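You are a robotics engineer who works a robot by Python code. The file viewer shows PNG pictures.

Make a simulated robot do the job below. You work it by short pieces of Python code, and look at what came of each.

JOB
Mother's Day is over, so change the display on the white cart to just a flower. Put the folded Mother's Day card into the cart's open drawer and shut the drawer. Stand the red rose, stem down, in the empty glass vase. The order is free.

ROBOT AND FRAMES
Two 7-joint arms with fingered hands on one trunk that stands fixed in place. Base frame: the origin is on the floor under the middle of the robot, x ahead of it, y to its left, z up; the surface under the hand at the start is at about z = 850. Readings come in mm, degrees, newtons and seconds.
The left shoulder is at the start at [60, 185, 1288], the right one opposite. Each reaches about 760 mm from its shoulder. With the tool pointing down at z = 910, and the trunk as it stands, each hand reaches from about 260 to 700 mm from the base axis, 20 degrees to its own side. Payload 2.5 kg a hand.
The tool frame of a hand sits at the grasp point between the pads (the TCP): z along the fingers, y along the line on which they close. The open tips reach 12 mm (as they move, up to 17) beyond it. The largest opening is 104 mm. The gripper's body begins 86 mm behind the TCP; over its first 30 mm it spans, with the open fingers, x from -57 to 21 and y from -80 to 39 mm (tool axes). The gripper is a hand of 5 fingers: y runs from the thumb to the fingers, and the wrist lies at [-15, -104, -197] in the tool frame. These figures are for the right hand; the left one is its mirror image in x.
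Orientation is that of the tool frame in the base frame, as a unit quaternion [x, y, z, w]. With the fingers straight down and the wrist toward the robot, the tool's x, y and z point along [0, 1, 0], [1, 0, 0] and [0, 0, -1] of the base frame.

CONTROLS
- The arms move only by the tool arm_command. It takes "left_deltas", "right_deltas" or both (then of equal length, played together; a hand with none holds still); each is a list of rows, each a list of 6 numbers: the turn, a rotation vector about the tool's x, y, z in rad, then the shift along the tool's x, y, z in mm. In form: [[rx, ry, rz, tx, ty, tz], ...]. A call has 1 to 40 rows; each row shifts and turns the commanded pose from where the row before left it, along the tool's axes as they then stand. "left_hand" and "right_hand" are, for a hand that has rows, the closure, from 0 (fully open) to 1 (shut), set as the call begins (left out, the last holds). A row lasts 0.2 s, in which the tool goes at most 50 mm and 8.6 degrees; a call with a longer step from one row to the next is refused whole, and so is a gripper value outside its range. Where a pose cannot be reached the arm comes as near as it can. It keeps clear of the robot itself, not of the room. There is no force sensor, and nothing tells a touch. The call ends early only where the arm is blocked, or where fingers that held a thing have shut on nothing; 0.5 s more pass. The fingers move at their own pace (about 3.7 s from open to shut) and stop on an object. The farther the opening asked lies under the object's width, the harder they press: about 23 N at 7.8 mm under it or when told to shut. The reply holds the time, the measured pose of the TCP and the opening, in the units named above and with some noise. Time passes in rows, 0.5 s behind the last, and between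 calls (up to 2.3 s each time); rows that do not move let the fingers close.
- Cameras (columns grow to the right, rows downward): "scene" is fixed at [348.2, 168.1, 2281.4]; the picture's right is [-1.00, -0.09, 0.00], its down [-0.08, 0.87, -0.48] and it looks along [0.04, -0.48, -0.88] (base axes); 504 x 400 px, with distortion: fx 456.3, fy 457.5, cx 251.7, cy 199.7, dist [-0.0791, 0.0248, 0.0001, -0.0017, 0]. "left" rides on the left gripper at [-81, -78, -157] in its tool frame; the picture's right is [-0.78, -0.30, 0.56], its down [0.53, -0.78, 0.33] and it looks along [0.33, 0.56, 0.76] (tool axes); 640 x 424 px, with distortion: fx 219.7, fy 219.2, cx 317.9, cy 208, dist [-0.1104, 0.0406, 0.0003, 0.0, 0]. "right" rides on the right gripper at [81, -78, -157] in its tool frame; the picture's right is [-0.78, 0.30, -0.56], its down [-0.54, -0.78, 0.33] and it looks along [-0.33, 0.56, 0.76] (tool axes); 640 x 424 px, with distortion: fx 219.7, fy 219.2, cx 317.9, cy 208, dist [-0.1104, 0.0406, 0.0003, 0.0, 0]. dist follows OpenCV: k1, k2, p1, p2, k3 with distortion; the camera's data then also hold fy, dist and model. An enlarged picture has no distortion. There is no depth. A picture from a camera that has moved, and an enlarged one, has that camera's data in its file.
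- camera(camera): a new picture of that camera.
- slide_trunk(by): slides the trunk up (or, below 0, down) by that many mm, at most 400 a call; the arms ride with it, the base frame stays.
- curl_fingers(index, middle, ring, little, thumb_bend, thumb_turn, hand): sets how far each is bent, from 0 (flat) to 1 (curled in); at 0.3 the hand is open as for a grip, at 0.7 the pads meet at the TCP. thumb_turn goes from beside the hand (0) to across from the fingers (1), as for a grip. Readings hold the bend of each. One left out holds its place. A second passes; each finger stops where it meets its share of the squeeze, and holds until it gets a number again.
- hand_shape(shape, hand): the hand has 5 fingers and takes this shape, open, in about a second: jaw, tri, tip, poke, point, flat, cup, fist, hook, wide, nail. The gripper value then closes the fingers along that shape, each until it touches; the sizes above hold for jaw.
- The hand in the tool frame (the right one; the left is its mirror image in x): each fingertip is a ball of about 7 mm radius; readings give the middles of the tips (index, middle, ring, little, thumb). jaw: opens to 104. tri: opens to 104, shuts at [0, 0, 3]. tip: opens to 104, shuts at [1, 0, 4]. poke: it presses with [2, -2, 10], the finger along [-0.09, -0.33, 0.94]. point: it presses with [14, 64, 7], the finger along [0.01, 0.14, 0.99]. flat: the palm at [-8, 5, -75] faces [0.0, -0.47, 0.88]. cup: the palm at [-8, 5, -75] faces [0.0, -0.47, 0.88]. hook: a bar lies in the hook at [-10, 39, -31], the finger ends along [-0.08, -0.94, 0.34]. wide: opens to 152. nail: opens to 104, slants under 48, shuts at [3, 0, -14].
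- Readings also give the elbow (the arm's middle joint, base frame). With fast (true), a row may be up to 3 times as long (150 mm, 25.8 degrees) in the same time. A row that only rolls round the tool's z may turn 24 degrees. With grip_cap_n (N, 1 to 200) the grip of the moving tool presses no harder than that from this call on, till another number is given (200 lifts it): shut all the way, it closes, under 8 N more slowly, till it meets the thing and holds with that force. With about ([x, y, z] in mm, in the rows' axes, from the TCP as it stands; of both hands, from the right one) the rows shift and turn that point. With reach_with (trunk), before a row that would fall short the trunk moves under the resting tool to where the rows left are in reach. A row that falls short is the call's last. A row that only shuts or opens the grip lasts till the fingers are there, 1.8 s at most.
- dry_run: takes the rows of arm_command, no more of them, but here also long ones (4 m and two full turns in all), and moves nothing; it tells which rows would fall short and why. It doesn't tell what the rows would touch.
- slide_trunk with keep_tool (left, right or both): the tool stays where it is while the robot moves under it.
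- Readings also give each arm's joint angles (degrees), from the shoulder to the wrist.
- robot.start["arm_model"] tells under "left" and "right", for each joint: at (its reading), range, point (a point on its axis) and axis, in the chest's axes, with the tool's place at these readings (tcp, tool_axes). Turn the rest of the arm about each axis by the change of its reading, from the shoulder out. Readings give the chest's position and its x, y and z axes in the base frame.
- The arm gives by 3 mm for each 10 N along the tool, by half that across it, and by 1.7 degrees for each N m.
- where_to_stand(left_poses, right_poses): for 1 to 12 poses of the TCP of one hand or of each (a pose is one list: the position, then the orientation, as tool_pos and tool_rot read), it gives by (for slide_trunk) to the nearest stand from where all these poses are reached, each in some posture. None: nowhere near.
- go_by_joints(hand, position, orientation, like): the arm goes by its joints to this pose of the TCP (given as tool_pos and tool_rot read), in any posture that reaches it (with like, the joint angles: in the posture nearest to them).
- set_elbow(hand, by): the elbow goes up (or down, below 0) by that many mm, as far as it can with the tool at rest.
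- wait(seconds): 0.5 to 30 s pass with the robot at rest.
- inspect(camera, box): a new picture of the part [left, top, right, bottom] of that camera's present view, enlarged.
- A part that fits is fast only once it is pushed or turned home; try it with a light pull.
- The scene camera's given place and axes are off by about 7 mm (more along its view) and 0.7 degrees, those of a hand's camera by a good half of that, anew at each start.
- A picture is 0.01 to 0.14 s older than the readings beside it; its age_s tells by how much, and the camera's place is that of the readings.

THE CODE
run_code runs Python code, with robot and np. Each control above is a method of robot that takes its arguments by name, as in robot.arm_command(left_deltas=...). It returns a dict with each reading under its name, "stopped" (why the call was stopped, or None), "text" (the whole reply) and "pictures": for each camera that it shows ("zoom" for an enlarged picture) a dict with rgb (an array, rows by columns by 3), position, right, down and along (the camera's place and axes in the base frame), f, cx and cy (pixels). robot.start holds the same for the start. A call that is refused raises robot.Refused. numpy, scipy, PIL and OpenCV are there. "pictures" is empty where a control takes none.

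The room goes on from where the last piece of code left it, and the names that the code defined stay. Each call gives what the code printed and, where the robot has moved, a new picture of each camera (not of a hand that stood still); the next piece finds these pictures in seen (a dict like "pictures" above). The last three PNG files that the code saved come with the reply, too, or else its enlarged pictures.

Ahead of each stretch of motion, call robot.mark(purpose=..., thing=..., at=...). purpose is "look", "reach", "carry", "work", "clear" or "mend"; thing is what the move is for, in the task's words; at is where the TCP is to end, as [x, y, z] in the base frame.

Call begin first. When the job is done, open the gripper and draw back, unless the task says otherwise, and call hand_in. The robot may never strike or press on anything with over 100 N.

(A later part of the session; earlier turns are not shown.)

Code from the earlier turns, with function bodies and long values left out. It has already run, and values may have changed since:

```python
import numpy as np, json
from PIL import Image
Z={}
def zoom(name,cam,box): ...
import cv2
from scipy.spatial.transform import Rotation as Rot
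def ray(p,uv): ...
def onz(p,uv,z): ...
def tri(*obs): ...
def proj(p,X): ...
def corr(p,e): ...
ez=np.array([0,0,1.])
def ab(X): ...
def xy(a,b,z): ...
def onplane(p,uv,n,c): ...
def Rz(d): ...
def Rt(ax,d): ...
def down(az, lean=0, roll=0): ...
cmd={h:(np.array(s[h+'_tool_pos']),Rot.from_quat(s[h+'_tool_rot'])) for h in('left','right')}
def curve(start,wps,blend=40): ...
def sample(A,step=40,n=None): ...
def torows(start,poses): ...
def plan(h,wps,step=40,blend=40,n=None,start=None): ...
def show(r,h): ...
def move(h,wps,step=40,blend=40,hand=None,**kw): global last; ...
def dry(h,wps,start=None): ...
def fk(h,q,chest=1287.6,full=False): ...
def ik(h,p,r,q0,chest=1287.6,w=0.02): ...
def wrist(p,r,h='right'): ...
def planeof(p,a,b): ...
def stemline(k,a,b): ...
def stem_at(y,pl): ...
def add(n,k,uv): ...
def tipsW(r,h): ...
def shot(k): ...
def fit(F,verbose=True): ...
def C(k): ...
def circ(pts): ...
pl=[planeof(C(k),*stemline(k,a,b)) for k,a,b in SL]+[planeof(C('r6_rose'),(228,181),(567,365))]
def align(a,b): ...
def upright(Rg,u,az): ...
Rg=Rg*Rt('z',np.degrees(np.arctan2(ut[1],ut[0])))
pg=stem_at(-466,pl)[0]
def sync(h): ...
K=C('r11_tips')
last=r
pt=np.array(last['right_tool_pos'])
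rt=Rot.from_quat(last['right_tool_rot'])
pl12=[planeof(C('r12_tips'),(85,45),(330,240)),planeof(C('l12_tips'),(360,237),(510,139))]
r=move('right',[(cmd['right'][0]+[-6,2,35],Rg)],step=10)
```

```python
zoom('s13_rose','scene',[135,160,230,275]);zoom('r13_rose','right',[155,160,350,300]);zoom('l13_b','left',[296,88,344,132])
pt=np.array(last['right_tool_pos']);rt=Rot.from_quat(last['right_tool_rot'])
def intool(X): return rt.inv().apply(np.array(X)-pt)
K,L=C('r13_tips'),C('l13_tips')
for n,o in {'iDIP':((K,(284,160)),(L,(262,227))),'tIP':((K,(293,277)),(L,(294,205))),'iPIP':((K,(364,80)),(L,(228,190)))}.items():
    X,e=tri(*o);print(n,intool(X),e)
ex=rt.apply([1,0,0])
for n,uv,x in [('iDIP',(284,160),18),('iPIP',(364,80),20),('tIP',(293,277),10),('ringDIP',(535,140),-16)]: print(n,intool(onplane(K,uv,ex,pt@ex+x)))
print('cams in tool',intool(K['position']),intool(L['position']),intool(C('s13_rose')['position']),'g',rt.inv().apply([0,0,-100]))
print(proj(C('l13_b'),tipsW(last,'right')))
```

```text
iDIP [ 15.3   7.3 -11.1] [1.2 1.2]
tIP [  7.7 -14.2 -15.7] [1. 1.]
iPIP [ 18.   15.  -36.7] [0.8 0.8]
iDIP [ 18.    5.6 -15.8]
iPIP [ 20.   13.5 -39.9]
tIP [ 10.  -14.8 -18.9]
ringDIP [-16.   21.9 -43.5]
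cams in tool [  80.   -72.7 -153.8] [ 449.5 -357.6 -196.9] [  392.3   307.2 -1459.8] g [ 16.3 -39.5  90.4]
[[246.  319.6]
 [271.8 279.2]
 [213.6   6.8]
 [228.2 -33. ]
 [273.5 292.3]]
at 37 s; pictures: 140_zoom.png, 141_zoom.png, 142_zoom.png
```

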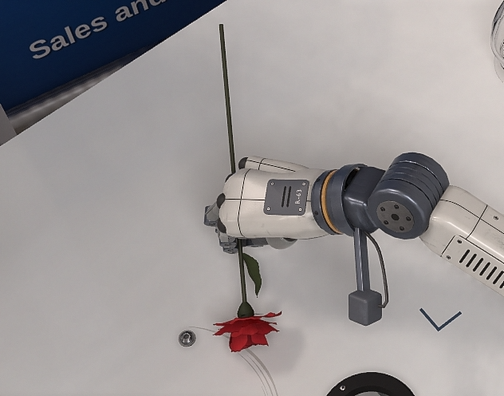

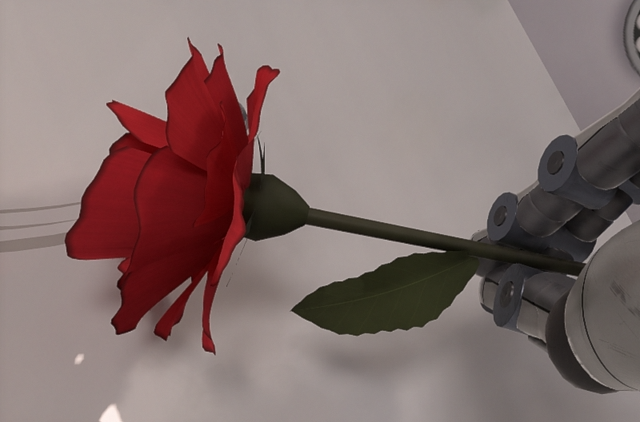

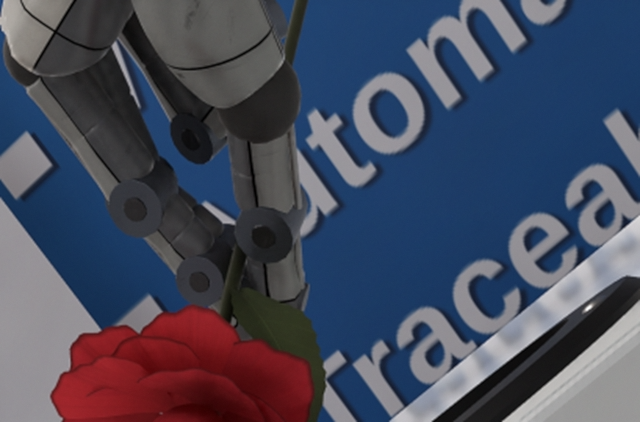

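```python
S,K,L=C('s13_rose'),C('r13_rose'),C('l13_tips')
tip13,e=tri((S,(221,24)),(L,(324,29)));print('tip',tip13,e,intool(tip13))
cal13,e=tri((S,(244.5,303)),(K,(307,217)));print('calyx',cal13,e,intool(cal13),np.linalg.norm(cal13-tip13))
lf13,e=tri((S,(241,252)),(K,(478,252)));print('leaf',lf13,e,intool(lf13))
top13,e=tri((S,(242,349)),(K,(85,195)));print('bloom top',top13,e,intool(top13))
a_,b_=intool(tip13),intool(cal13)
for x in (10,0,-10,-26,-40,-50): print(a_+(b_-a_)*(x-a_[0])/(b_[0]-a_[0]))
u13=(cal13-tip13)/np.linalg.norm(cal13-tip13);print('incline',np.degrees(np.arcsin(u13[2])),rt.inv().apply(u13)*100)
X=onplane(K,(213,353),u13,cal13@u13+30);print('low petal',X,np.linalg.norm(X-cal13-30*u13))
```

```text
tip [ 684.7 -645.5 1002.5] [0.5 0.5] [-197.5   58.5  -43.5]
calyx [ 635.1 -401.1  893.3] [0.1 0.1] [ 61.1 -15.8  -1.8] 272.2655449255282
leaf [ 644.1 -444.5  911. ] [1.4 1.4] [15.5 -3.  -7.5]
bloom top [ 634.1 -363.6  860.9] [3.1 3.1] [103.4 -27.2  21.4]
[ 10.   -1.1 -10. ]
[  0.    1.8 -11.6]
[-10.    4.7 -13.3]
[-26.    9.2 -15.8]
[-40.   13.3 -18.1]
[-50.   16.1 -19.7]
incline -23.651443637776378 [ 95.  -27.3  15.3]
low petal [1243.8 -706.4 -141.3] 1238.3172375687193
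at 37 s; pictures: none, as the robot has not moved
```

```python
def RR(az,rho): return down(az-90,0,rho)
sync('right')
W1=([588,-452,908],RR(58,10));W2=([560,-490,1020],RR(38,48));W3=([520,-620,1230],RR(5,75));W4=([470,-745,1300],RR(-12,98))
tipT=np.array([5,-3,-10])-207*np.array([np.cos(np.radians(33)),0,np.sin(np.radians(33))])
q=np.array(last['right_joint angles'])
for p_,r_ in sample(curve(cmd['right'],[W1,W2,W3,W4],50),48)[::2]:
    q,e=ik('right',p_,r_,q,1108);pts=fk('right',q,1108,True)[2]
    print(p_.round(),'tip',(p_+r_.apply(tipT)).round(),'g',(r_.inv().apply([0,0,-100])).round(),q.round(),round(e),'elb',pts[3].round())
print(robot.dry_run(right_deltas=plan('right',[W1,W2,W3,W4],45,50))['text'])
```

```text
[ 646. -460.  908.] tip [ 590. -610. 1042.] g [ 14. -38.  92.] [ 52.  37.  -1.  52.  41. -50. -28.] 0 elb [ 243. -346.  990.]
[ 625. -457.  908.] tip [ 554. -615. 1025.] g [ -0. -26.  96.] [ 52.  37.  -1.  57.  31. -60.  -9.] 0 elb [ 243. -346.  989.]
[ 602. -454.  908.] tip [ 512. -613. 1009.] g [-12. -11.  99.] [ 54.  36.  -0.  58.  25. -72.   7.] 0 elb [ 247. -345.  995.]
[ 583. -459.  927.] tip [ 466. -616.  997.] g [-28.  -2.  96.] [ 54.  38.   5.  61.  26. -79.  18.] 0 elb [ 243. -351.  998.]
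[ 573. -473.  970.] tip [ 428. -622.  988.] g [-51.  -3.  86.] [ 50.  39.  16.  67.  30. -81.  25.] 0 elb [ 231. -359.  990.]
[ 562. -488. 1013.] tip [ 401. -616.  979.] g [-71.  -1.  70.] [ 48.  38.  26.  73.  33. -82.  33.] 0 elb [ 225. -360.  984.]
[ 548. -530. 1085.] tip [ 374. -621. 1013.] g [-83.  -3.  55.] [ 52.  40.  30.  76.  29. -80.  42.] 0 elb [ 228. -367.  999.]
[ 533. -579. 1164.] tip [ 359. -627. 1058.] g [-92.  -3.  40.] [ 61.  43.  29.  74.  22. -77.  52.] 0 elb [ 235. -376. 1031.]
[ 515. -632. 1236.] tip [ 358. -640. 1099.] g [-98.  -1.  22.] [ 72.  45.  26.  68.  13. -69.  61.] 0 elb [ 241. -383. 1069.]
[ 487. -703. 1276.] tip [ 366. -689. 1107.] g [-100.   -1.   -0.] [ 78.  48.  29.  57.  11. -51.  63.] 0 elb [ 232. -393. 1089.]
[ 470. -745. 1300.] tip [ 375. -722. 1116.] g [-99.  -0. -14.] [ 86.  51.  27.  45.   8. -37.  65.] 0 elb [ 225. -400. 1114.]
every row is in reach
right fingertips at the last pose, as now bent (base frame): [[472.0, -752.0, 1307.0], [474.0, -753.0, 1289.0], [411.0, -732.0, 1264.0], [408.0, -730.0, 1251.0], [473.0, -746.0, 1298.0]]
at 37 s; pictures: scene
```

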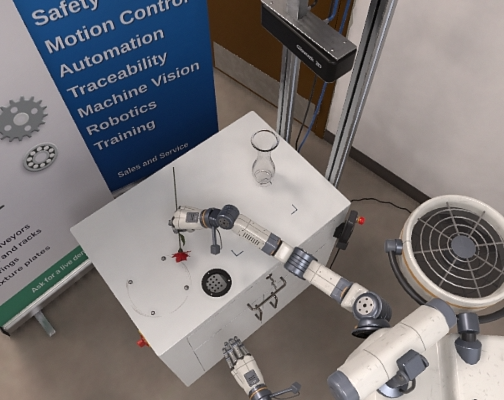

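```python
W2=([568,-460,1010],RR(40,50))
robot.mark(purpose='carry',thing='red rose',at=[385,-725,1170])
r=move('right',[W1,W2],step=30,blend=50)
zoom('r14_rose','right',[140,150,400,340]);zoom('s14_rose','scene',[150,140,280,265]);zoom('l14_rose','left',[220,0,440,160]);
```

```text
right stopped None pos [567.7, -463.4, 1011.5] cmd [ 568. -460. 1010.] roterr 0.7 w 0.0 
 joints [44.3, 35.9, 27.2, 77.1, 35.9, -80.2, 36.5] elbow [221.8, -350.1, 968.6] chest [-0.9, -0.6, 1108.1] 
 tips [[9.8, 1.8, 4.4], [-9.3, -0.2, 4.4], [-25.3, -4.7, -63.7], [-37.1, -5.6, -68.9], [-0.7, -6.1, 2.5]] [0.7, 0.71, 1.0, 1.0, 0.7, 1.0]
at 41 s; pictures: scene, right, 146_zoom.png, 147_zoom.png, 148_zoom.png
```

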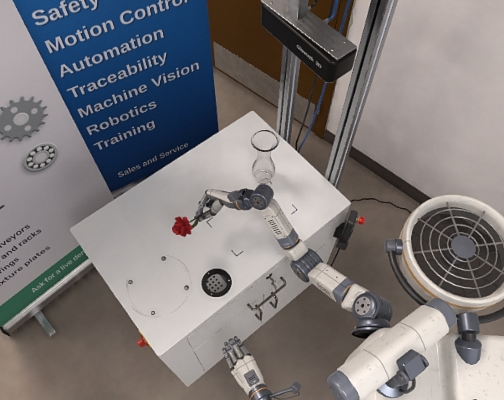

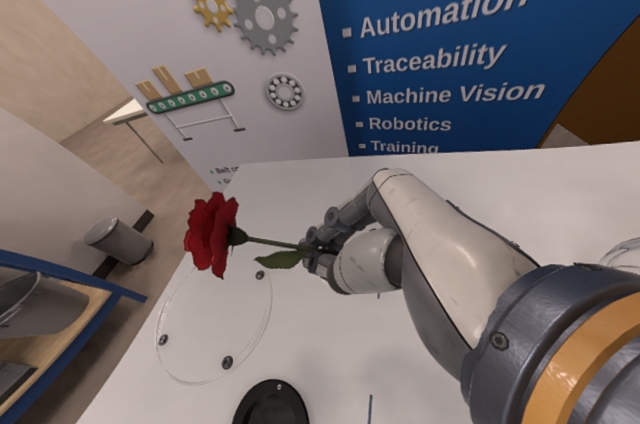

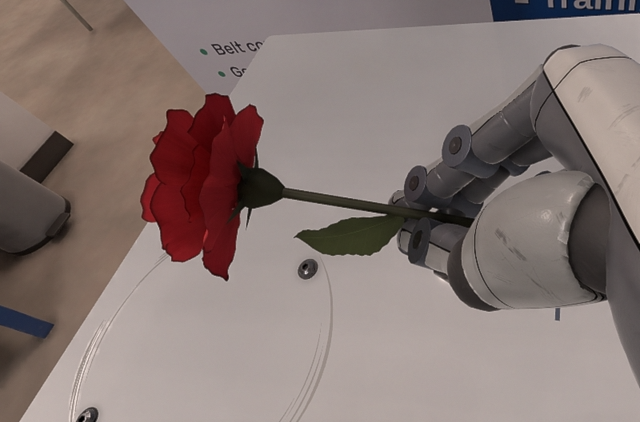

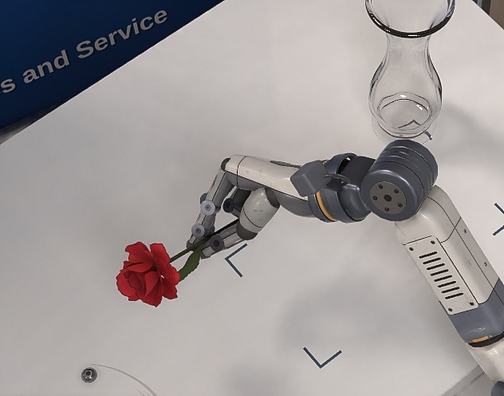

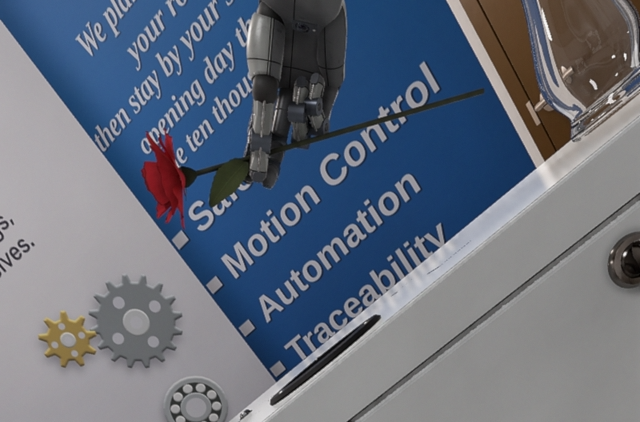

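```python
pt=np.array(last['right_tool_pos']);rt=Rot.from_quat(last['right_tool_rot'])
S,K,L=C('s14_rose'),C('r14_rose'),C('l14_rose')
cal,e=tri((K,(283,192)),(L,(197,173)));print('calyx',intool(cal),e)
nK=planeof(K,(283,192),(470,222));tip=onplane(L,(484,91),*nK);print('tip',tip,intool(tip),np.linalg.norm(tip-cal))
o,d=ray(L,(484,91));w=o-cal;b=w@d;disc=np.sqrt(max(0,b*b-w@w+272**2))
for t in (-b-disc,-b+disc): print('by length',intool(o+t*d))
print(proj(S,np.array([cal,tip])), proj(L,tipsW(last,'right')))
zoom('l14_vase','left',[385,0,480,70])
def ring(c,rad,z): t=np.linspace(0,2*np.pi,40);return np.c_[c[0]+rad*np.cos(t),c[1]+rad*np.sin(t),z+0*t]
def overlay(k,curves,name):
    im=Z[k]['rgb'].copy()
    for c in curves: cv2.polylines(im,[np.round(proj(C(k),c)).astype(np.int32)],False,(0,255,0),1)
    Image.fromarray(im).save(name)
sv=C('s6_vase');vc,vr=circ([onz(sv,uv,851) for uv in [(191,308),(247,353),(301,310),(207,339),(285,341)]]);print(vc,vr)
for k in ('l14_vase','r6_vase','s6_vase'): overlay(k,[ring(vc,vr,851),ring(vc,47,1083),np.array([[*vc,851],[*vc,1083]])],k+'.png')
```

```text
calyx [ 52.  -11.1  17.3] [0.8 0.8]
tip [ 440.  -622.2  939.1] [-183.2   39.1 -108.1] 271.22151711184074
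by length [-141.6 -199.8  -12. ]
by length [-183.4   40.6 -108.7]
[[165.7 262.5]
 [348.7 153.3]] [[247.3 171.9]
 [267.8 176.2]
 [301.8  86.1]
 [316.9  81.6]
 [258.2 169.5]]
[ 385.8 -724.3] 38.678239744642724
at 41 s; pictures: l14_vase.png, r6_vase.png, s6_vase.png
```

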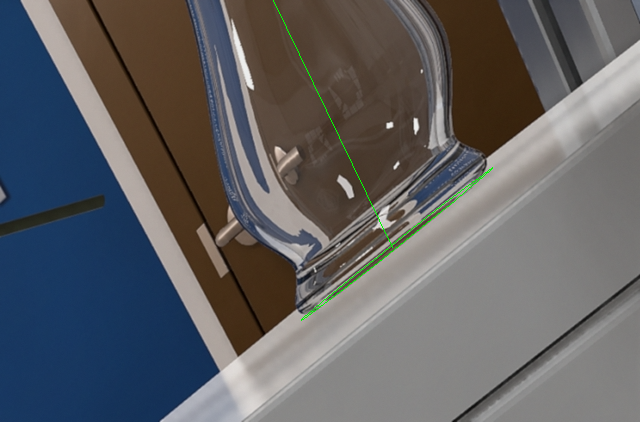

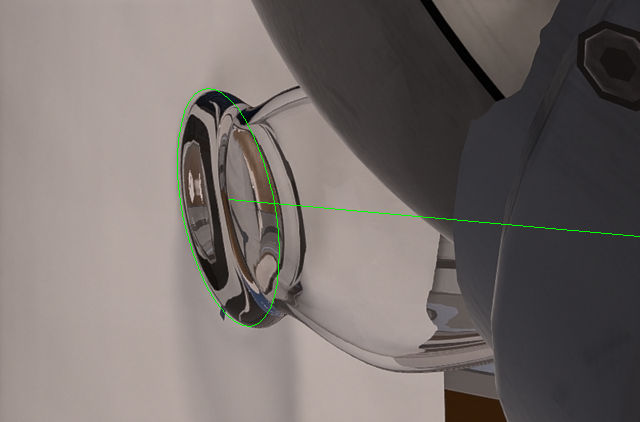

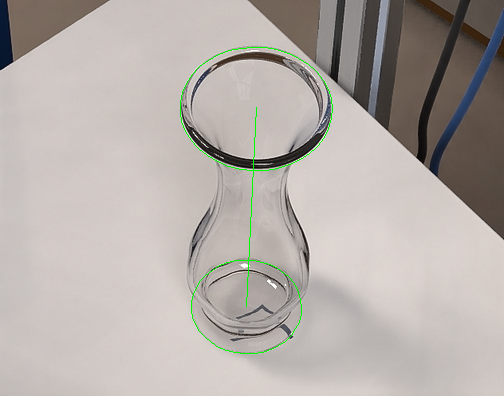

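```python
tipT=np.array([-183.3,40,-108.4]);calT=np.array([52,-11.1,17.3])
def rosepose(tipw,az,inc,tipT=None,calT=None):
    tipT=globals()['tipT'] if tipT is None else tipT;calT=globals()['calT'] if calT is None else calT
    ut=(calT-tipT)/np.linalg.norm(calT-tipT);nt=np.cross(ut,[0,1,0]);nt/=np.linalg.norm(nt)
    a,i=np.radians([az,inc]);h=np.array([np.cos(a),np.sin(a),0]);uw=h*np.cos(i)+ez*np.sin(i);nw=h*np.sin(i)-ez*np.cos(i)
    R_=Rot.from_matrix(np.c_[uw,nw,np.cross(uw,nw)]@np.c_[ut,nt,np.cross(ut,nt)].T)
    return np.array(tipw,float)-R_.apply(tipT),R_
def trace(W,blend=50,every=2,step=48):
    q=np.array(last['right_joint angles'])
    ps=sample(curve(cmd['right'],W,blend),step)
    for p_,r_ in ps[(len(ps)-1)%every::every]:
        q,e=ik('right',p_,r_,q,1108);pts=fk('right',q,1108,True)[2];t=p_+r_.apply(tipT)
        print(p_.round(),'tip',t.round(),'r %.0f'%np.linalg.norm(t[:2]-vc),'g',(r_.inv().apply([0,0,-100])).round(),q.round(),round(e),'wr',pts[5].round(),'cam',ab(p_+r_.apply([81,-78,-157])).round())
sync('right')
W3=rosepose([415,-635,1095],12,42);W4=rosepose([398,-726,1108],-12,58)
trace([W3,W4,rosepose([388,-725,1040],-14,70),rosepose([386,-724,985],-16,88)])
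print(robot.dry_run(right_deltas=plan('right',[W3,W4,rosepose([388,-725,1040],-14,70),rosepose([386,-724,985],-16,88)],45,50))['text'])
```

```text
[ 568. -472. 1025.] tip [ 436. -625.  948.] r 111 g [-78.   1.  62.] [ 46.  37.  27.  77.  35. -80.  39.] 0 wr [ 376. -491. 1137.] cam [ 651.    5. 1187.]
[ 572. -515. 1095.] tip [ 419. -633.  996.] r 98 g [-85.   3.  53.] [ 57.  39.  25.  73.  27. -79.  49.] 0 wr [ 369. -502. 1190.] cam [ 670.  -22. 1249.]
[ 576. -563. 1172.] tip [ 412. -635. 1049.] r 93 g [-90.   7.  43.] [ 72.  41.  19.  63.  15. -76.  60.] 0 wr [ 372. -511. 1250.] cam [ 691.  -48. 1317.]
[ 571. -619. 1238.] tip [ 411. -645. 1095.] r 83 g [-94.  12.  31.] [ 90.  42.  11.  46.   3. -66.  70.] 0 wr [ 377. -526. 1299.] cam [ 712.  -80. 1374.]
[ 540. -698. 1267.] tip [ 400. -691. 1102.] r 36 g [-98.  14.  17.] [101.  47.   8.  30.  -6. -50.  79.] 0 wr [ 363. -564. 1301.] cam [ 724. -141. 1384.]
[ 495. -749. 1265.] tip [ 393. -725. 1076.] r 7 g [-99.  17.  -2.] [ 90.  50.  15.  37.  -8. -41.  90.] 0 wr [ 340. -588. 1264.] cam [ 709. -195. 1355.]
[ 436. -738. 1221.] tip [ 386. -724. 1011.] r 1 g [-94.  18. -28.] [ 56.  42.  45.  70.   3. -38.  88.] 0 wr [ 293. -573. 1170.] cam [ 643. -232. 1267.]
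[ 402. -729. 1201.] tip [ 386. -724.  985.] r 0 g [-88.  19. -43.] [ 45.  37.  54.  79.  11. -30.  88.] 0 wr [ 273. -565. 1122.] cam [ 609. -249. 1219.]
every row is in reach
right fingertips at the last pose, as now bent (base frame): [[400.0, -731.0, 1209.0], [409.0, -729.0, 1194.0], [361.0, -701.0, 1151.0], [362.0, -698.0, 1138.0], [405.0, -723.0, 1202.0]]
at 41 s; pictures: scene
```

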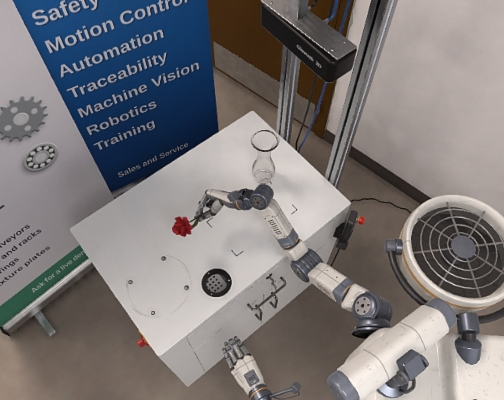

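```python
W3a=rosepose([420,-622,1060],12,42);W3=rosepose([398,-648,1113],-4,58);W4=rosepose([393,-724,1108],-12,62)
trace([W3a,W3,W4])
d=robot.dry_run(right_deltas=plan('right',[W3a,W3,W4],45,50));print(d['text'])
if 'every row' in d['text']:
    r=move('right',[W3a,W3],step=34,blend=60)
    zoom('r15_rose','right',[140,150,400,340]);zoom('s15_rose','scene',[185,60,315,190]);
```

```text
[ 571. -491. 1052.] tip [ 428. -627.  964.] r 106 g [-82.   2.  58.] [ 50.  37.  27.  76.  31. -79.  44.] 0 wr [ 373. -494. 1155.] cam [ 659.   -6. 1210.]
[ 577. -536. 1120.] tip [ 416. -627. 1007.] r 102 g [-88.   5.  47.] [ 60.  39.  24.  71.  20. -77.  56.] 0 wr [ 373. -500. 1204.] cam [ 679.  -30. 1269.]
[ 581. -581. 1187.] tip [ 418. -623. 1052.] r 106 g [-93.  11.  36.] [ 75.  39.  18.  61.   7. -72.  68.] 0 wr [ 383. -504. 1256.] cam [ 700.  -51. 1328.]
[ 547. -628. 1253.] tip [ 404. -636. 1089.] r 90 g [-97.  14.  19.] [ 82.  41.  17.  60.  -0. -67.  78.] 0 wr [ 358. -514. 1290.] cam [ 685. -101. 1372.]
[ 512. -695. 1293.] tip [ 396. -679. 1111.] r 46 g [-99.  16.   5.] [ 91.  45.  16.  48.  -7. -55.  85.] 0 wr [ 342. -549. 1304.] cam [ 690. -158. 1393.]
[ 500. -748. 1295.] tip [ 393. -724. 1108.] r 7 g [-99.  17.   1.] [108.  49.   9.  21. -16. -37.  88.] 0 wr [ 343. -589. 1298.] cam [ 714. -192. 1388.]
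every row is in reach
right fingertips at the last pose, as now bent (base frame): [[502.0, -750.0, 1303.0], [503.0, -745.0, 1285.0], [441.0, -718.0, 1270.0], [437.0, -714.0, 1259.0], [504.0, -741.0, 1295.0]]
right stopped None pos [518.4, -654.2, 1290.4] cmd [ 520.2 -657.3 1291.7] roterr 0.2 w 0.0 
 joints [84.6, 42.1, 18.0, 59.9, -5.5, -63.8, 83.3] elbow [256.8, -368.8, 1108.3] chest [-0.9, -0.6, 1108.1] 
 tips [[9.8, 1.8, 4.4], [-9.3, -0.2, 4.4], [-25.3, -4.7, -63.7], [-37.1, -5.6, -68.9], [-0.7, -6.1, 2.5]] [0.7, 0.71, 1.0, 1.0, 0.7, 1.0]
at 44 s; pictures: scene, right, 155_zoom.png, 156_zoom.png
```

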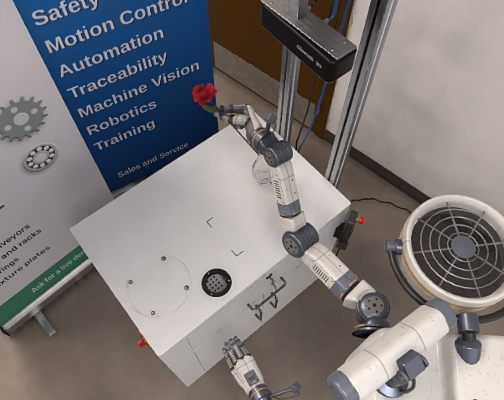

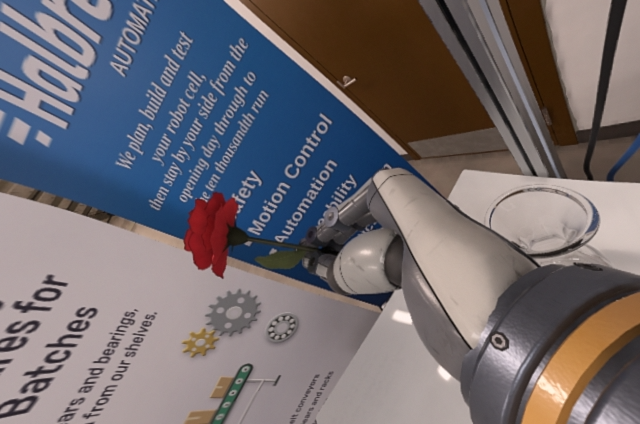

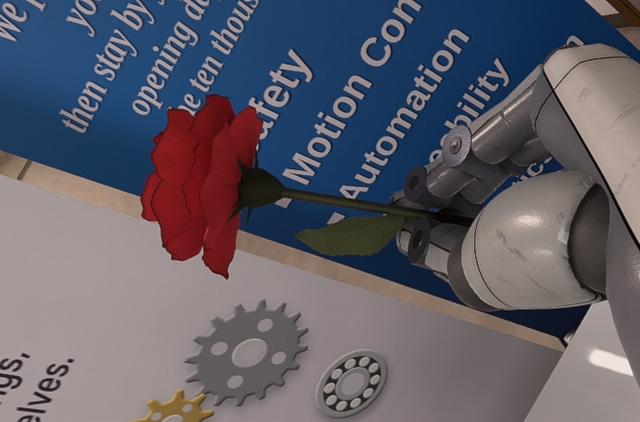

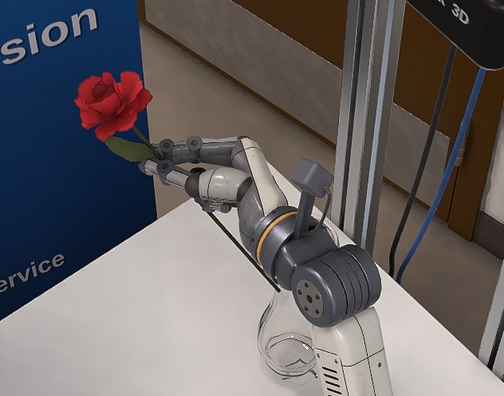

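```python
pt=np.array(last['right_tool_pos']);rt=Rot.from_quat(last['right_tool_rot'])
S,K=C('s15_rose'),C('r15_rose')
tw=pt+rt.apply(tipT);print('tip model',tw,proj(S,tw),'seen (279,291)', 'calyx',proj(S,pt+rt.apply(calT)),proj(S,tipsW(last,'right')))
t2=onplane(S,(279,291),*planeof(K,(283,192),(470,222)));print(t2,intool(t2))
zoom('r15_vase','right',[470,165,620,275]);overlay('r15_vase',[ring(vc,47,1083),ring(vc,20,1015)],'r15_vase.png')
zoom('s15_tip','scene',[205,95,285,165]);overlay('s15_tip',[np.array([tw,pt+rt.apply(calT)])],'s15_tip.png')
```

```text
tip model [ 396.1 -645.3 1111.8] [281.  289.8] seen (279,291) calyx [126.4 120.9] [[148.8 150.8]
 [150.  168.2]
 [219.9 195.6]
 [225.6 206.6]
 [149.2 165.5]]
[ 398.1 -644.7 1110.1] [-184.9   39.3 -106.3]
at 44 s; pictures: r15_vase.png, s15_tip.png
```

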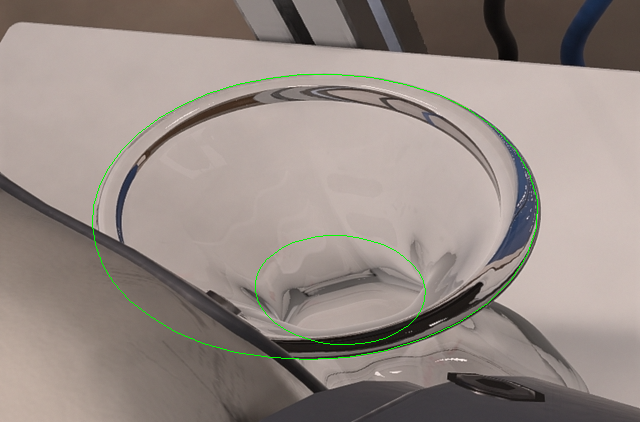

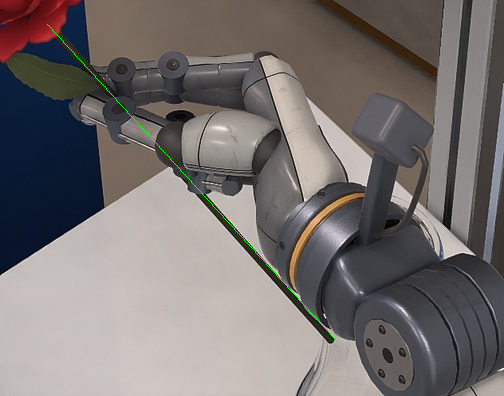

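```python
tipT=np.array([-184.3,39.6,-107.2])
sync('right')
W4=rosepose([394,-722,1104],-12,63);W5=rosepose([388,-724,1035],-14,72);W6=rosepose([383,-723.5,980],-16,85)
trace([W4,W5,W6],25,1,30)
d=robot.dry_run(right_deltas=plan('right',[W4,W5,W6],22,25));print(d['text'])
if 'every row' in d['text']:
    robot.mark(purpose='carry',thing='red rose',at=W6[0].round().tolist())
    r=move('right',[W4,W5,W6],step=22,blend=25)
    zoom('r16_rose','right',[140,120,440,340]);zoom('s16_rose','scene',[205,80,315,190]);zoom('l16_vase','left',[370,0,480,70]);
```

```text
[ 516. -664. 1291.] tip [ 397. -653. 1110.] r 72 g [-99.  16.   7.] [ 86.  43.  18.  58.  -6. -62.  84.] 0 wr [ 341. -525. 1305.] cam [ 674. -138. 1393.]
[ 511. -686. 1291.] tip [ 396. -672. 1108.] r 53 g [-99.  16.   5.] [ 88.  44.  17.  52.  -7. -57.  84.] 0 wr [ 340. -542. 1302.] cam [ 684. -153. 1391.]
[ 505. -713. 1292.] tip [ 395. -694. 1106.] r 31 g [-99.  16.   2.] [ 93.  46.  16.  44.  -9. -51.  85.] 0 wr [ 340. -562. 1299.] cam [ 695. -171. 1388.]
[ 498. -739. 1291.] tip [ 394. -717. 1102.] r 11 g [-99.  17.  -1.] [ 98.  48.  14.  34. -12. -43.  87.] 0 wr [ 339. -582. 1293.] cam [ 706. -189. 1383.]
[ 483. -744. 1271.] tip [ 391. -723. 1075.] r 6 g [-98.  17.  -7.] [ 84.  49.  22.  46.  -7. -43.  87.] 0 wr [ 328. -583. 1260.] cam [ 694. -203. 1353.]
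[ 468. -743. 1248.] tip [ 389. -724. 1047.] r 3 g [-98.  18. -13.] [ 71.  47.  31.  57.  -3. -43.  88.] 0 wr [ 316. -581. 1225.] cam [ 678. -214. 1320.]
[ 450. -741. 1229.] tip [ 387. -724. 1022.] r 1 g [-96.  18. -21.] [ 61.  44.  40.  65.   0. -41.  88.] 0 wr [ 302. -577. 1192.] cam [ 659. -224. 1288.]
[ 432. -737. 1214.] tip [ 385. -723. 1002.] r 1 g [-94.  18. -29.] [ 54.  41.  46.  72.   4. -37.  88.] 0 wr [ 290. -572. 1162.] cam [ 639. -234. 1259.]
[ 416. -733. 1200.] tip [ 384. -723.  986.] r 2 g [-92.  18. -35.] [ 48.  39.  51.  76.   7. -34.  87.] 0 wr [ 280. -568. 1136.] cam [ 623. -242. 1234.]
[ 409. -732. 1195.] tip [ 383. -723.  980.] r 3 g [-91.  19. -38.] [ 46.  38.  53.  77.   9. -32.  87.] 0 wr [ 276. -566. 1126.] cam [ 617. -246. 1223.]
every row is in reach
right fingertips at the last pose, as now bent (base frame): [[410.0, -737.0, 1204.0], [418.0, -734.0, 1188.0], [368.0, -706.0, 1149.0], [369.0, -702.0, 1136.0], [415.0, -728.0, 1197.0]]
right stopped None pos [410.3, -734.0, 1193.4] cmd [ 409.5 -731.9 1195.1] roterr 0.4 w 0.0 
 joints [43.9, 39.2, 51.2, 77.0, 7.9, -31.4, 91.7] elbow [208.6, -364.6, 973.7] chest [0.7, -0.7, 1108.0] 
 tips [[9.5, -0.2, 2.9], [-7.9, 0.2, 4.3], [-25.3, -4.7, -63.7], [-37.1, -5.6, -68.9], [0.6, -7.8, 3.1]] [0.7, 0.72, 1.0, 1.0, 0.7, 1.0]
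at 47 s; pictures: scene, right, 162_zoom.png, 163_zoom.png, 164_zoom.png
```

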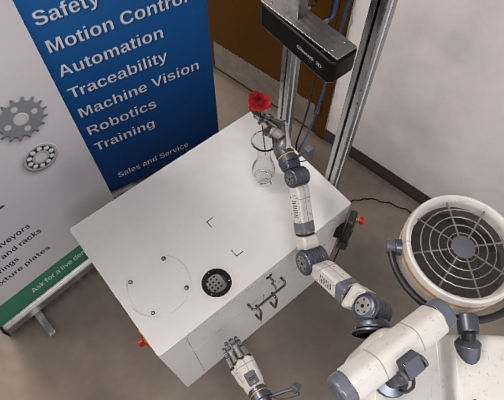

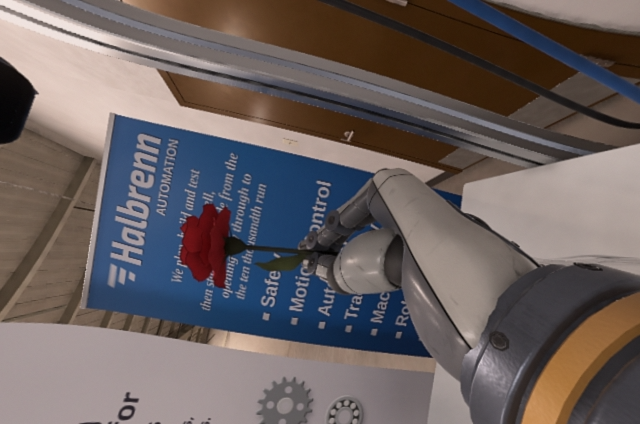

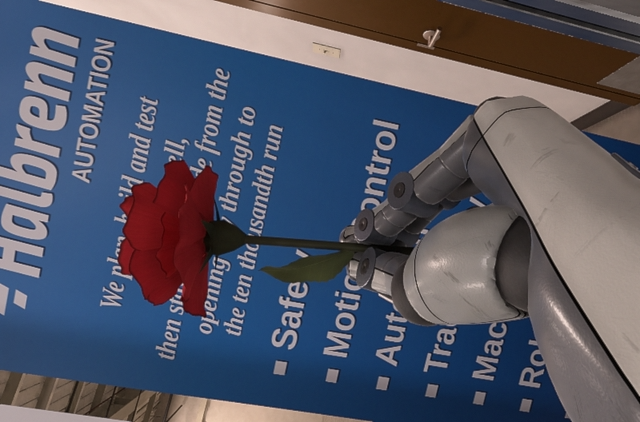

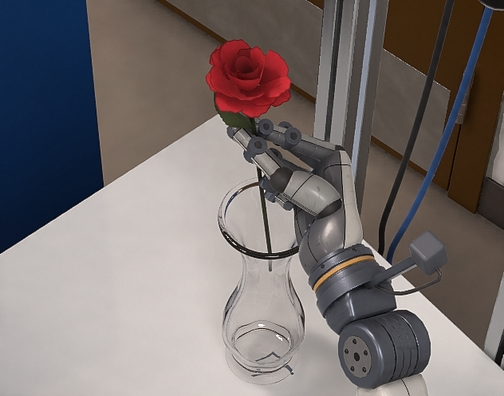

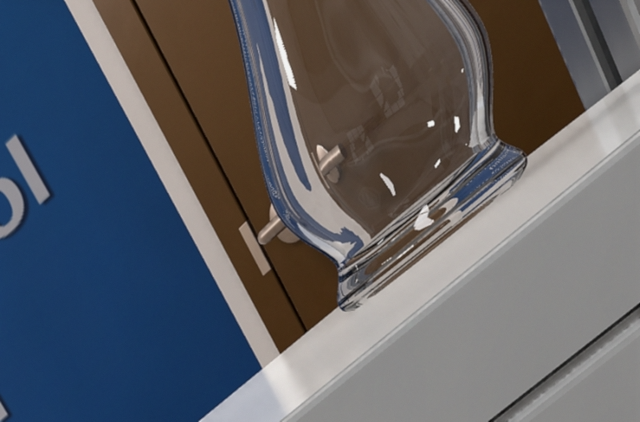

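```python
pt=np.array(last['right_tool_pos']);rt=Rot.from_quat(last['right_tool_rot'])
S,K=C('s16_rose'),C('r16_rose')
pk=planeof(K,(246,239),(410,250));ps=planeof(S,(260,190),(270,270))
t2=onplane(S,(270,270),*pk);c2=onplane(K,(246,239),*ps);print('tip',t2,'calyx',c2,intool(c2),np.linalg.norm(t2-c2))
zt=rt.apply([0,0,1]);print('az',np.degrees(np.arctan2(zt[1],zt[0])))
sync('right')
R7=RR(-14,84);W7=(np.array([398,-727,1146.]),R7)
HP=np.array([[x,y,z] for x,y,z in [(-50,-10,-42),(-52,25,-45),(-48,-10,-72),(-58,25,-85),(-58,0,-110),(-58,-20,-129),(-55,-70,-160),(-18,0,8),(-35,0,-36),(-35,25,-36)]])
for p_,r_ in sample(curve(cmd['right'],[W7]),25):
    Hh=p_+r_.apply(HP);rr=np.linalg.norm(Hh[:,:2]-vc,axis=1);print(p_.round(),np.hypot(rr-44,Hh[:,2]-1083).min().round(),Hh[:,2].min().round())
print(robot.dry_run(right_deltas=plan('right',[W7],25))['text'])
```

```text
tip [ 382.7 -747.9  966.5] calyx [ 407.3 -723.8 1249.8] [ 51.8 -19.1  15.6] 285.38217218035055
az -21.579435667242993
[ 410. -734. 1191.] 20.0 1095.0
[ 408. -733. 1186.] 18.0 1094.0
[ 407. -732. 1179.] 17.0 1094.0
[ 405. -731. 1173.] 19.0 1095.0
[ 403. -730. 1166.] 24.0 1096.0
[ 402. -729. 1160.] 24.0 1097.0
[ 400. -728. 1154.] 20.0 1097.0
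[ 399. -727. 1148.] 17.0 1097.0
[ 398. -727. 1146.] 16.0 1097.0
every row is in reach
right fingertips at the last pose, as now bent (base frame): [[402.0, -727.0, 1156.0], [401.0, -727.0, 1139.0], [335.0, -705.0, 1129.0], [329.0, -703.0, 1118.0], [403.0, -720.0, 1147.0]]
at 47 s; pictures: scene
```

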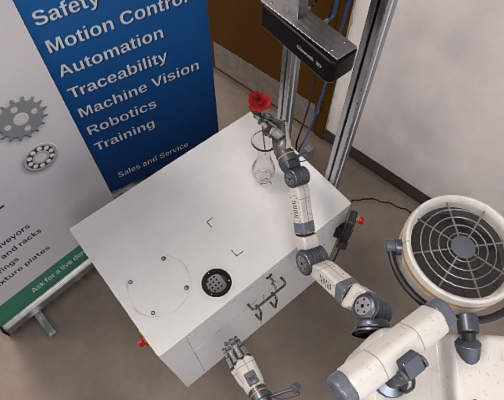

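```python
W7=(np.array([400,-728,1146.]),R7)
robot.mark(purpose='carry',thing='red rose',at=W7[0].tolist())
r=move('right',[W7],step=22)
zoom('r17_rose','right',[140,100,480,350]);zoom('s17_rose','scene',[215,90,305,190]);zoom('l17_vase','left',[370,0,480,70]);
```

```text
right stopped None pos [400.1, -728.1, 1147.4] cmd [ 400. -728. 1146.] roterr 0.2 w 0.0 
 joints [28.6, 51.8, 50.2, 79.8, 20.1, -52.3, 77.0] elbow [148.7, -405.7, 975.5] chest [0.7, -0.7, 1108.0] 
 tips [[9.5, -0.2, 2.9], [-8.2, -1.8, 4.6], [-25.3, -4.7, -63.7], [-37.1, -5.6, -68.9], [0.6, -7.8, 3.1]] [0.7, 0.72, 1.0, 1.0, 0.7, 1.0]
at 50 s; pictures: scene, right, 169_zoom.png, 170_zoom.png, 171_zoom.png
```

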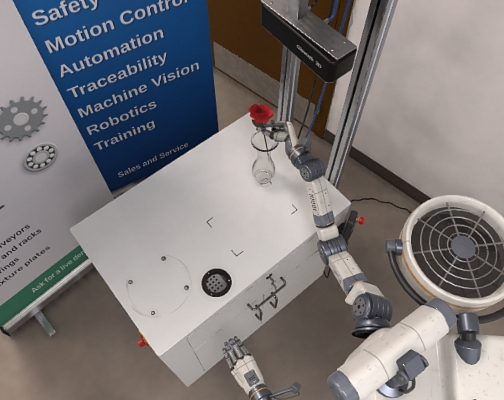

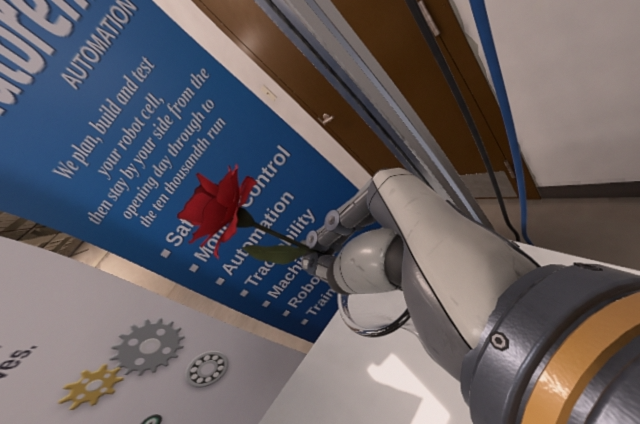

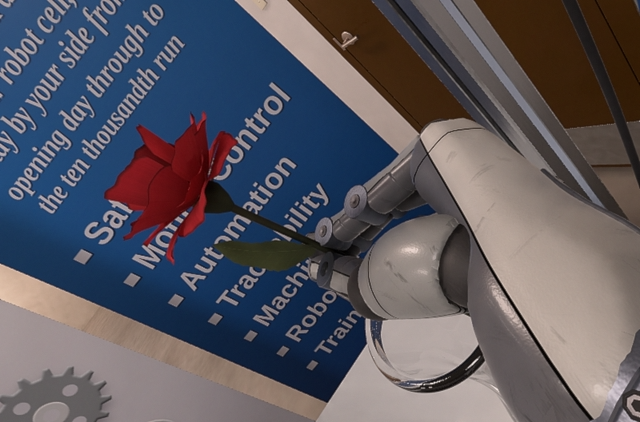

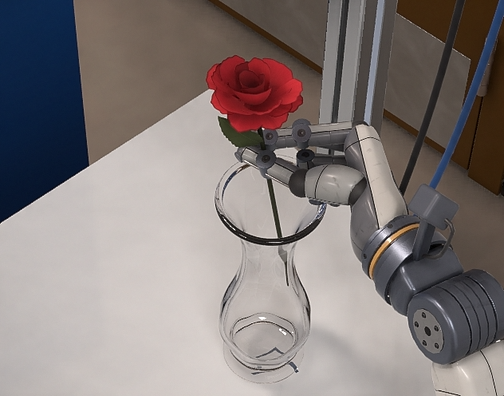

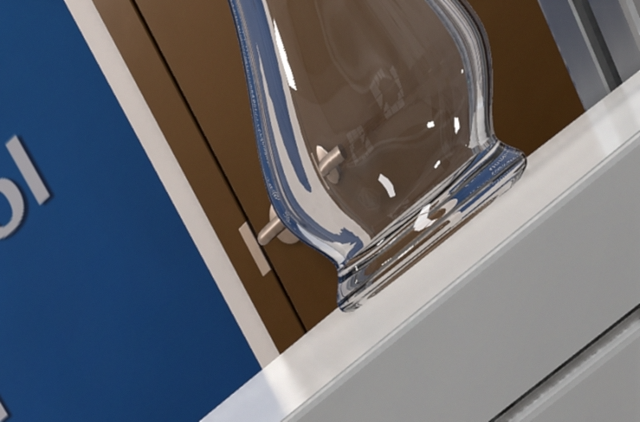

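```python
sync('right')
back=np.array([400,-728,1146.])+[-125,45,10]
robot.mark(purpose='clear',thing='red rose',at=back.tolist())
r=robot.arm_command(right_deltas=[[0]*6],right_hand=0.25);last=r;show(r,'right')
zoom('r18_rose','right',[180,120,480,360]);zoom('s18_rose','scene',[215,90,305,190]);zoom('l18_vase','left',[370,0,480,70]);
```

```text
right stopped None pos [400.3, -727.9, 1147.4] cmd [ 400.1 -728.1 1147.4] roterr 0.1 w 79.9 
 joints [28.6, 51.8, 50.2, 79.9, 20.1, -52.2, 77.0] elbow [148.7, -405.7, 975.5] chest [0.7, -0.7, 1108.0] 
 tips [[9.2, 46.3, 4.4], [-8.6, 45.5, 4.7], [-25.6, -6.5, -56.7], [-37.2, -8.4, -62.3], [0.3, -49.8, 2.7]] [0.4, 0.4, 0.96, 0.97, 0.39, 0.99]
at 51 s; pictures: scene, right, 174_zoom.png, 175_zoom.png, 176_zoom.png
```

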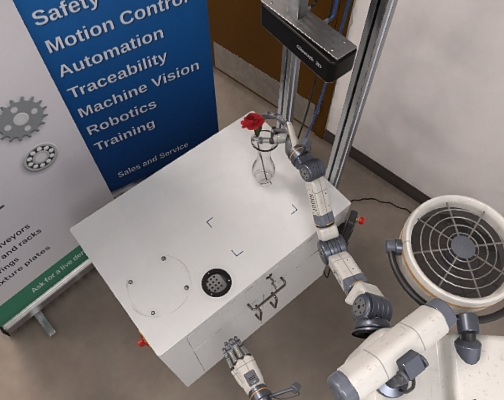

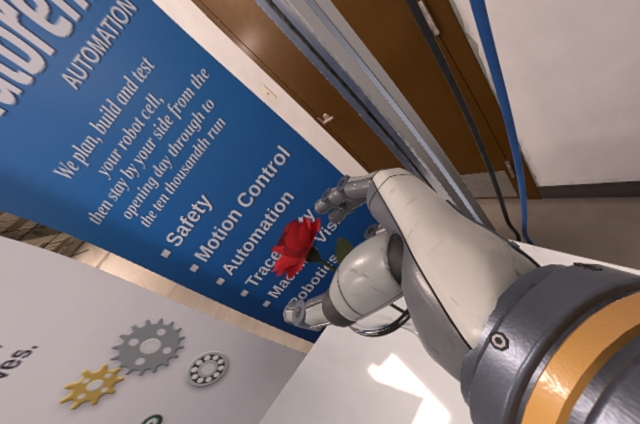

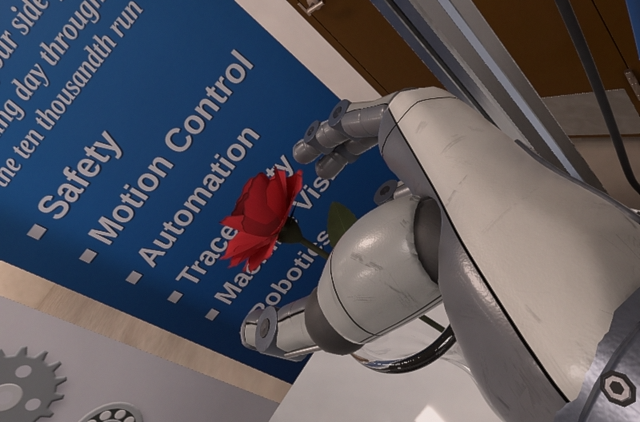

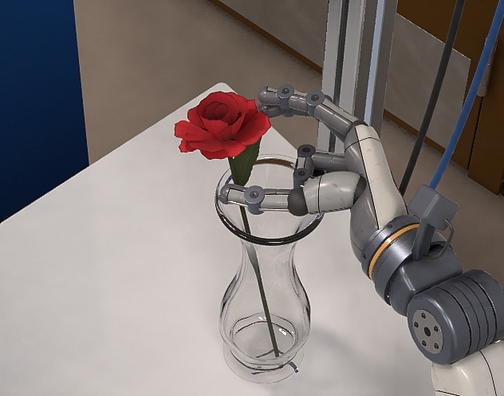

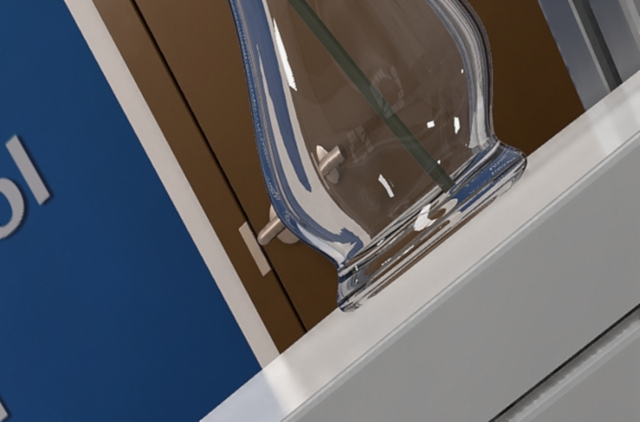

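```python
sync('right');p0=cmd['right'][0]
W=[(p0+[-55,14,8],R7),(p0+[-115,95,15],R7)]
d=dry('right',W)
if 'every row' in d['text']:
    robot.mark(purpose='clear',thing='red rose',at=W[-1][0].round().tolist())
    r=move('right',W,step=28,blend=25,hand=0.0)
    zoom('s19_vase','scene',[215,90,305,190]);zoom('r19_vase','right',[180,180,480,424]);zoom('l19_front','left',[300,40,640,330]);
```

```text
every row is in reach
right fingertips at the last pose, as now bent (base frame): [[279.0, -678.0, 1171.0], [277.0, -678.0, 1154.0], [230.0, -612.0, 1144.0], [224.0, -609.0, 1133.0], [300.0, -587.0, 1163.0]]
right stopped None pos [286.1, -630.5, 1163.2] cmd [ 285.3 -632.9 1162.4] roterr 0.1 w 99.0 
 joints [15.7, 42.3, 73.5, 117.5, 26.4, -80.5, 74.4] elbow [116.9, -380.0, 928.6] chest [0.7, -0.7, 1108.1] 
 tips [[9.3, 57.5, 3.1], [-8.9, 58.6, 3.9], [-25.4, -7.0, -54.6], [-35.8, -8.4, -61.7], [0.7, -59.6, 1.0]] [0.3, 0.3, 0.95, 0.96, 0.34, 0.97]
at 53 s; pictures: scene, right, 180_zoom.png, 181_zoom.png, 182_zoom.png
```

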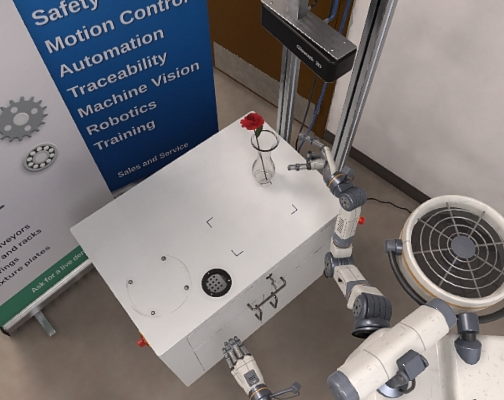

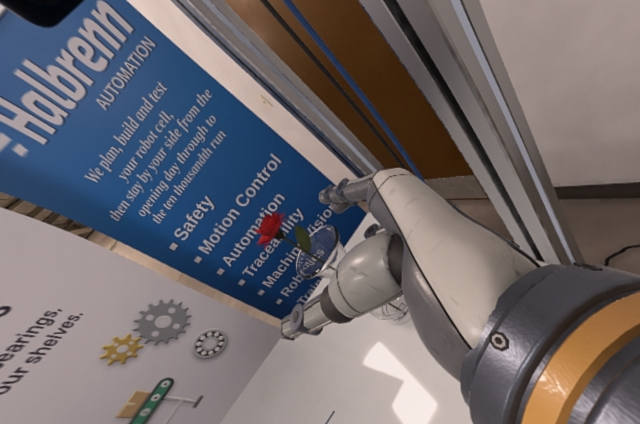

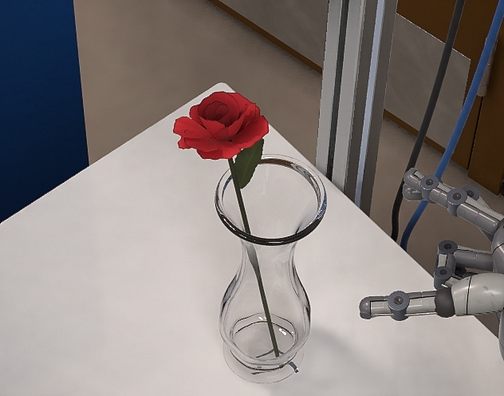

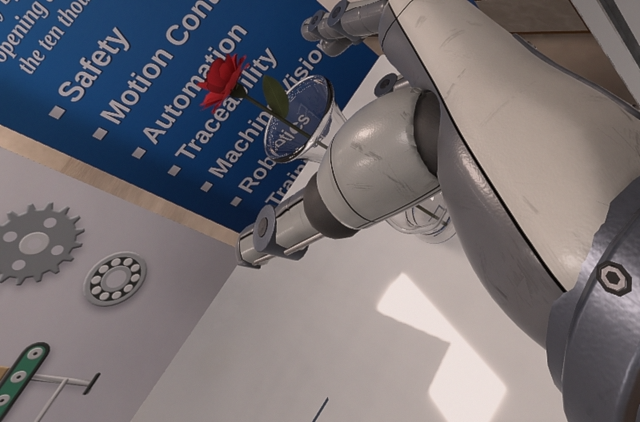

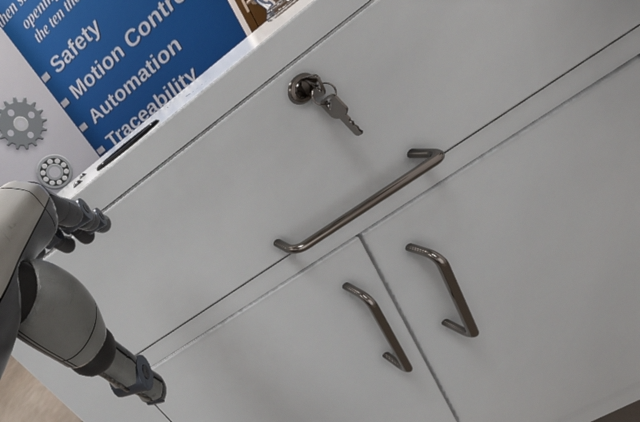

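```python
zoom('s20_c','scene',[178,325,218,365])
Image.fromarray(np.hstack([Z['s9_c']['rgb'],Z['s20_c']['rgb']])).save('drawer_check.png')
```

```text
at 53 s; pictures: drawer_check.png
```

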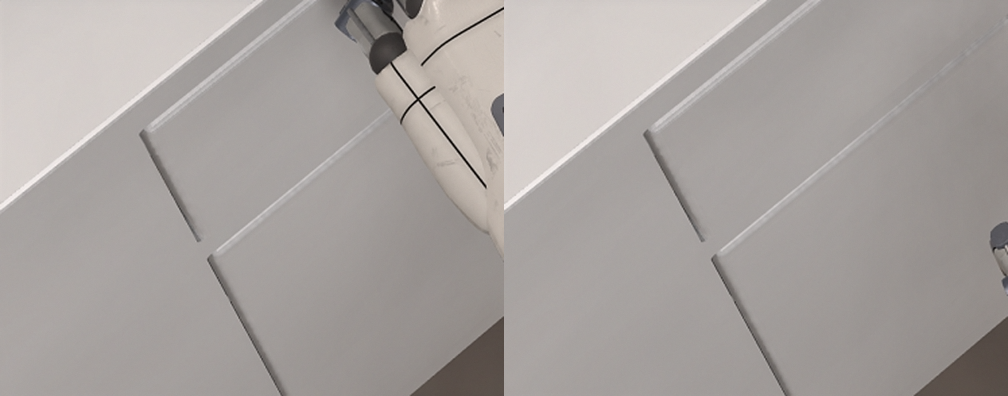

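Request:
hand_in()

```text
Handed in.
```

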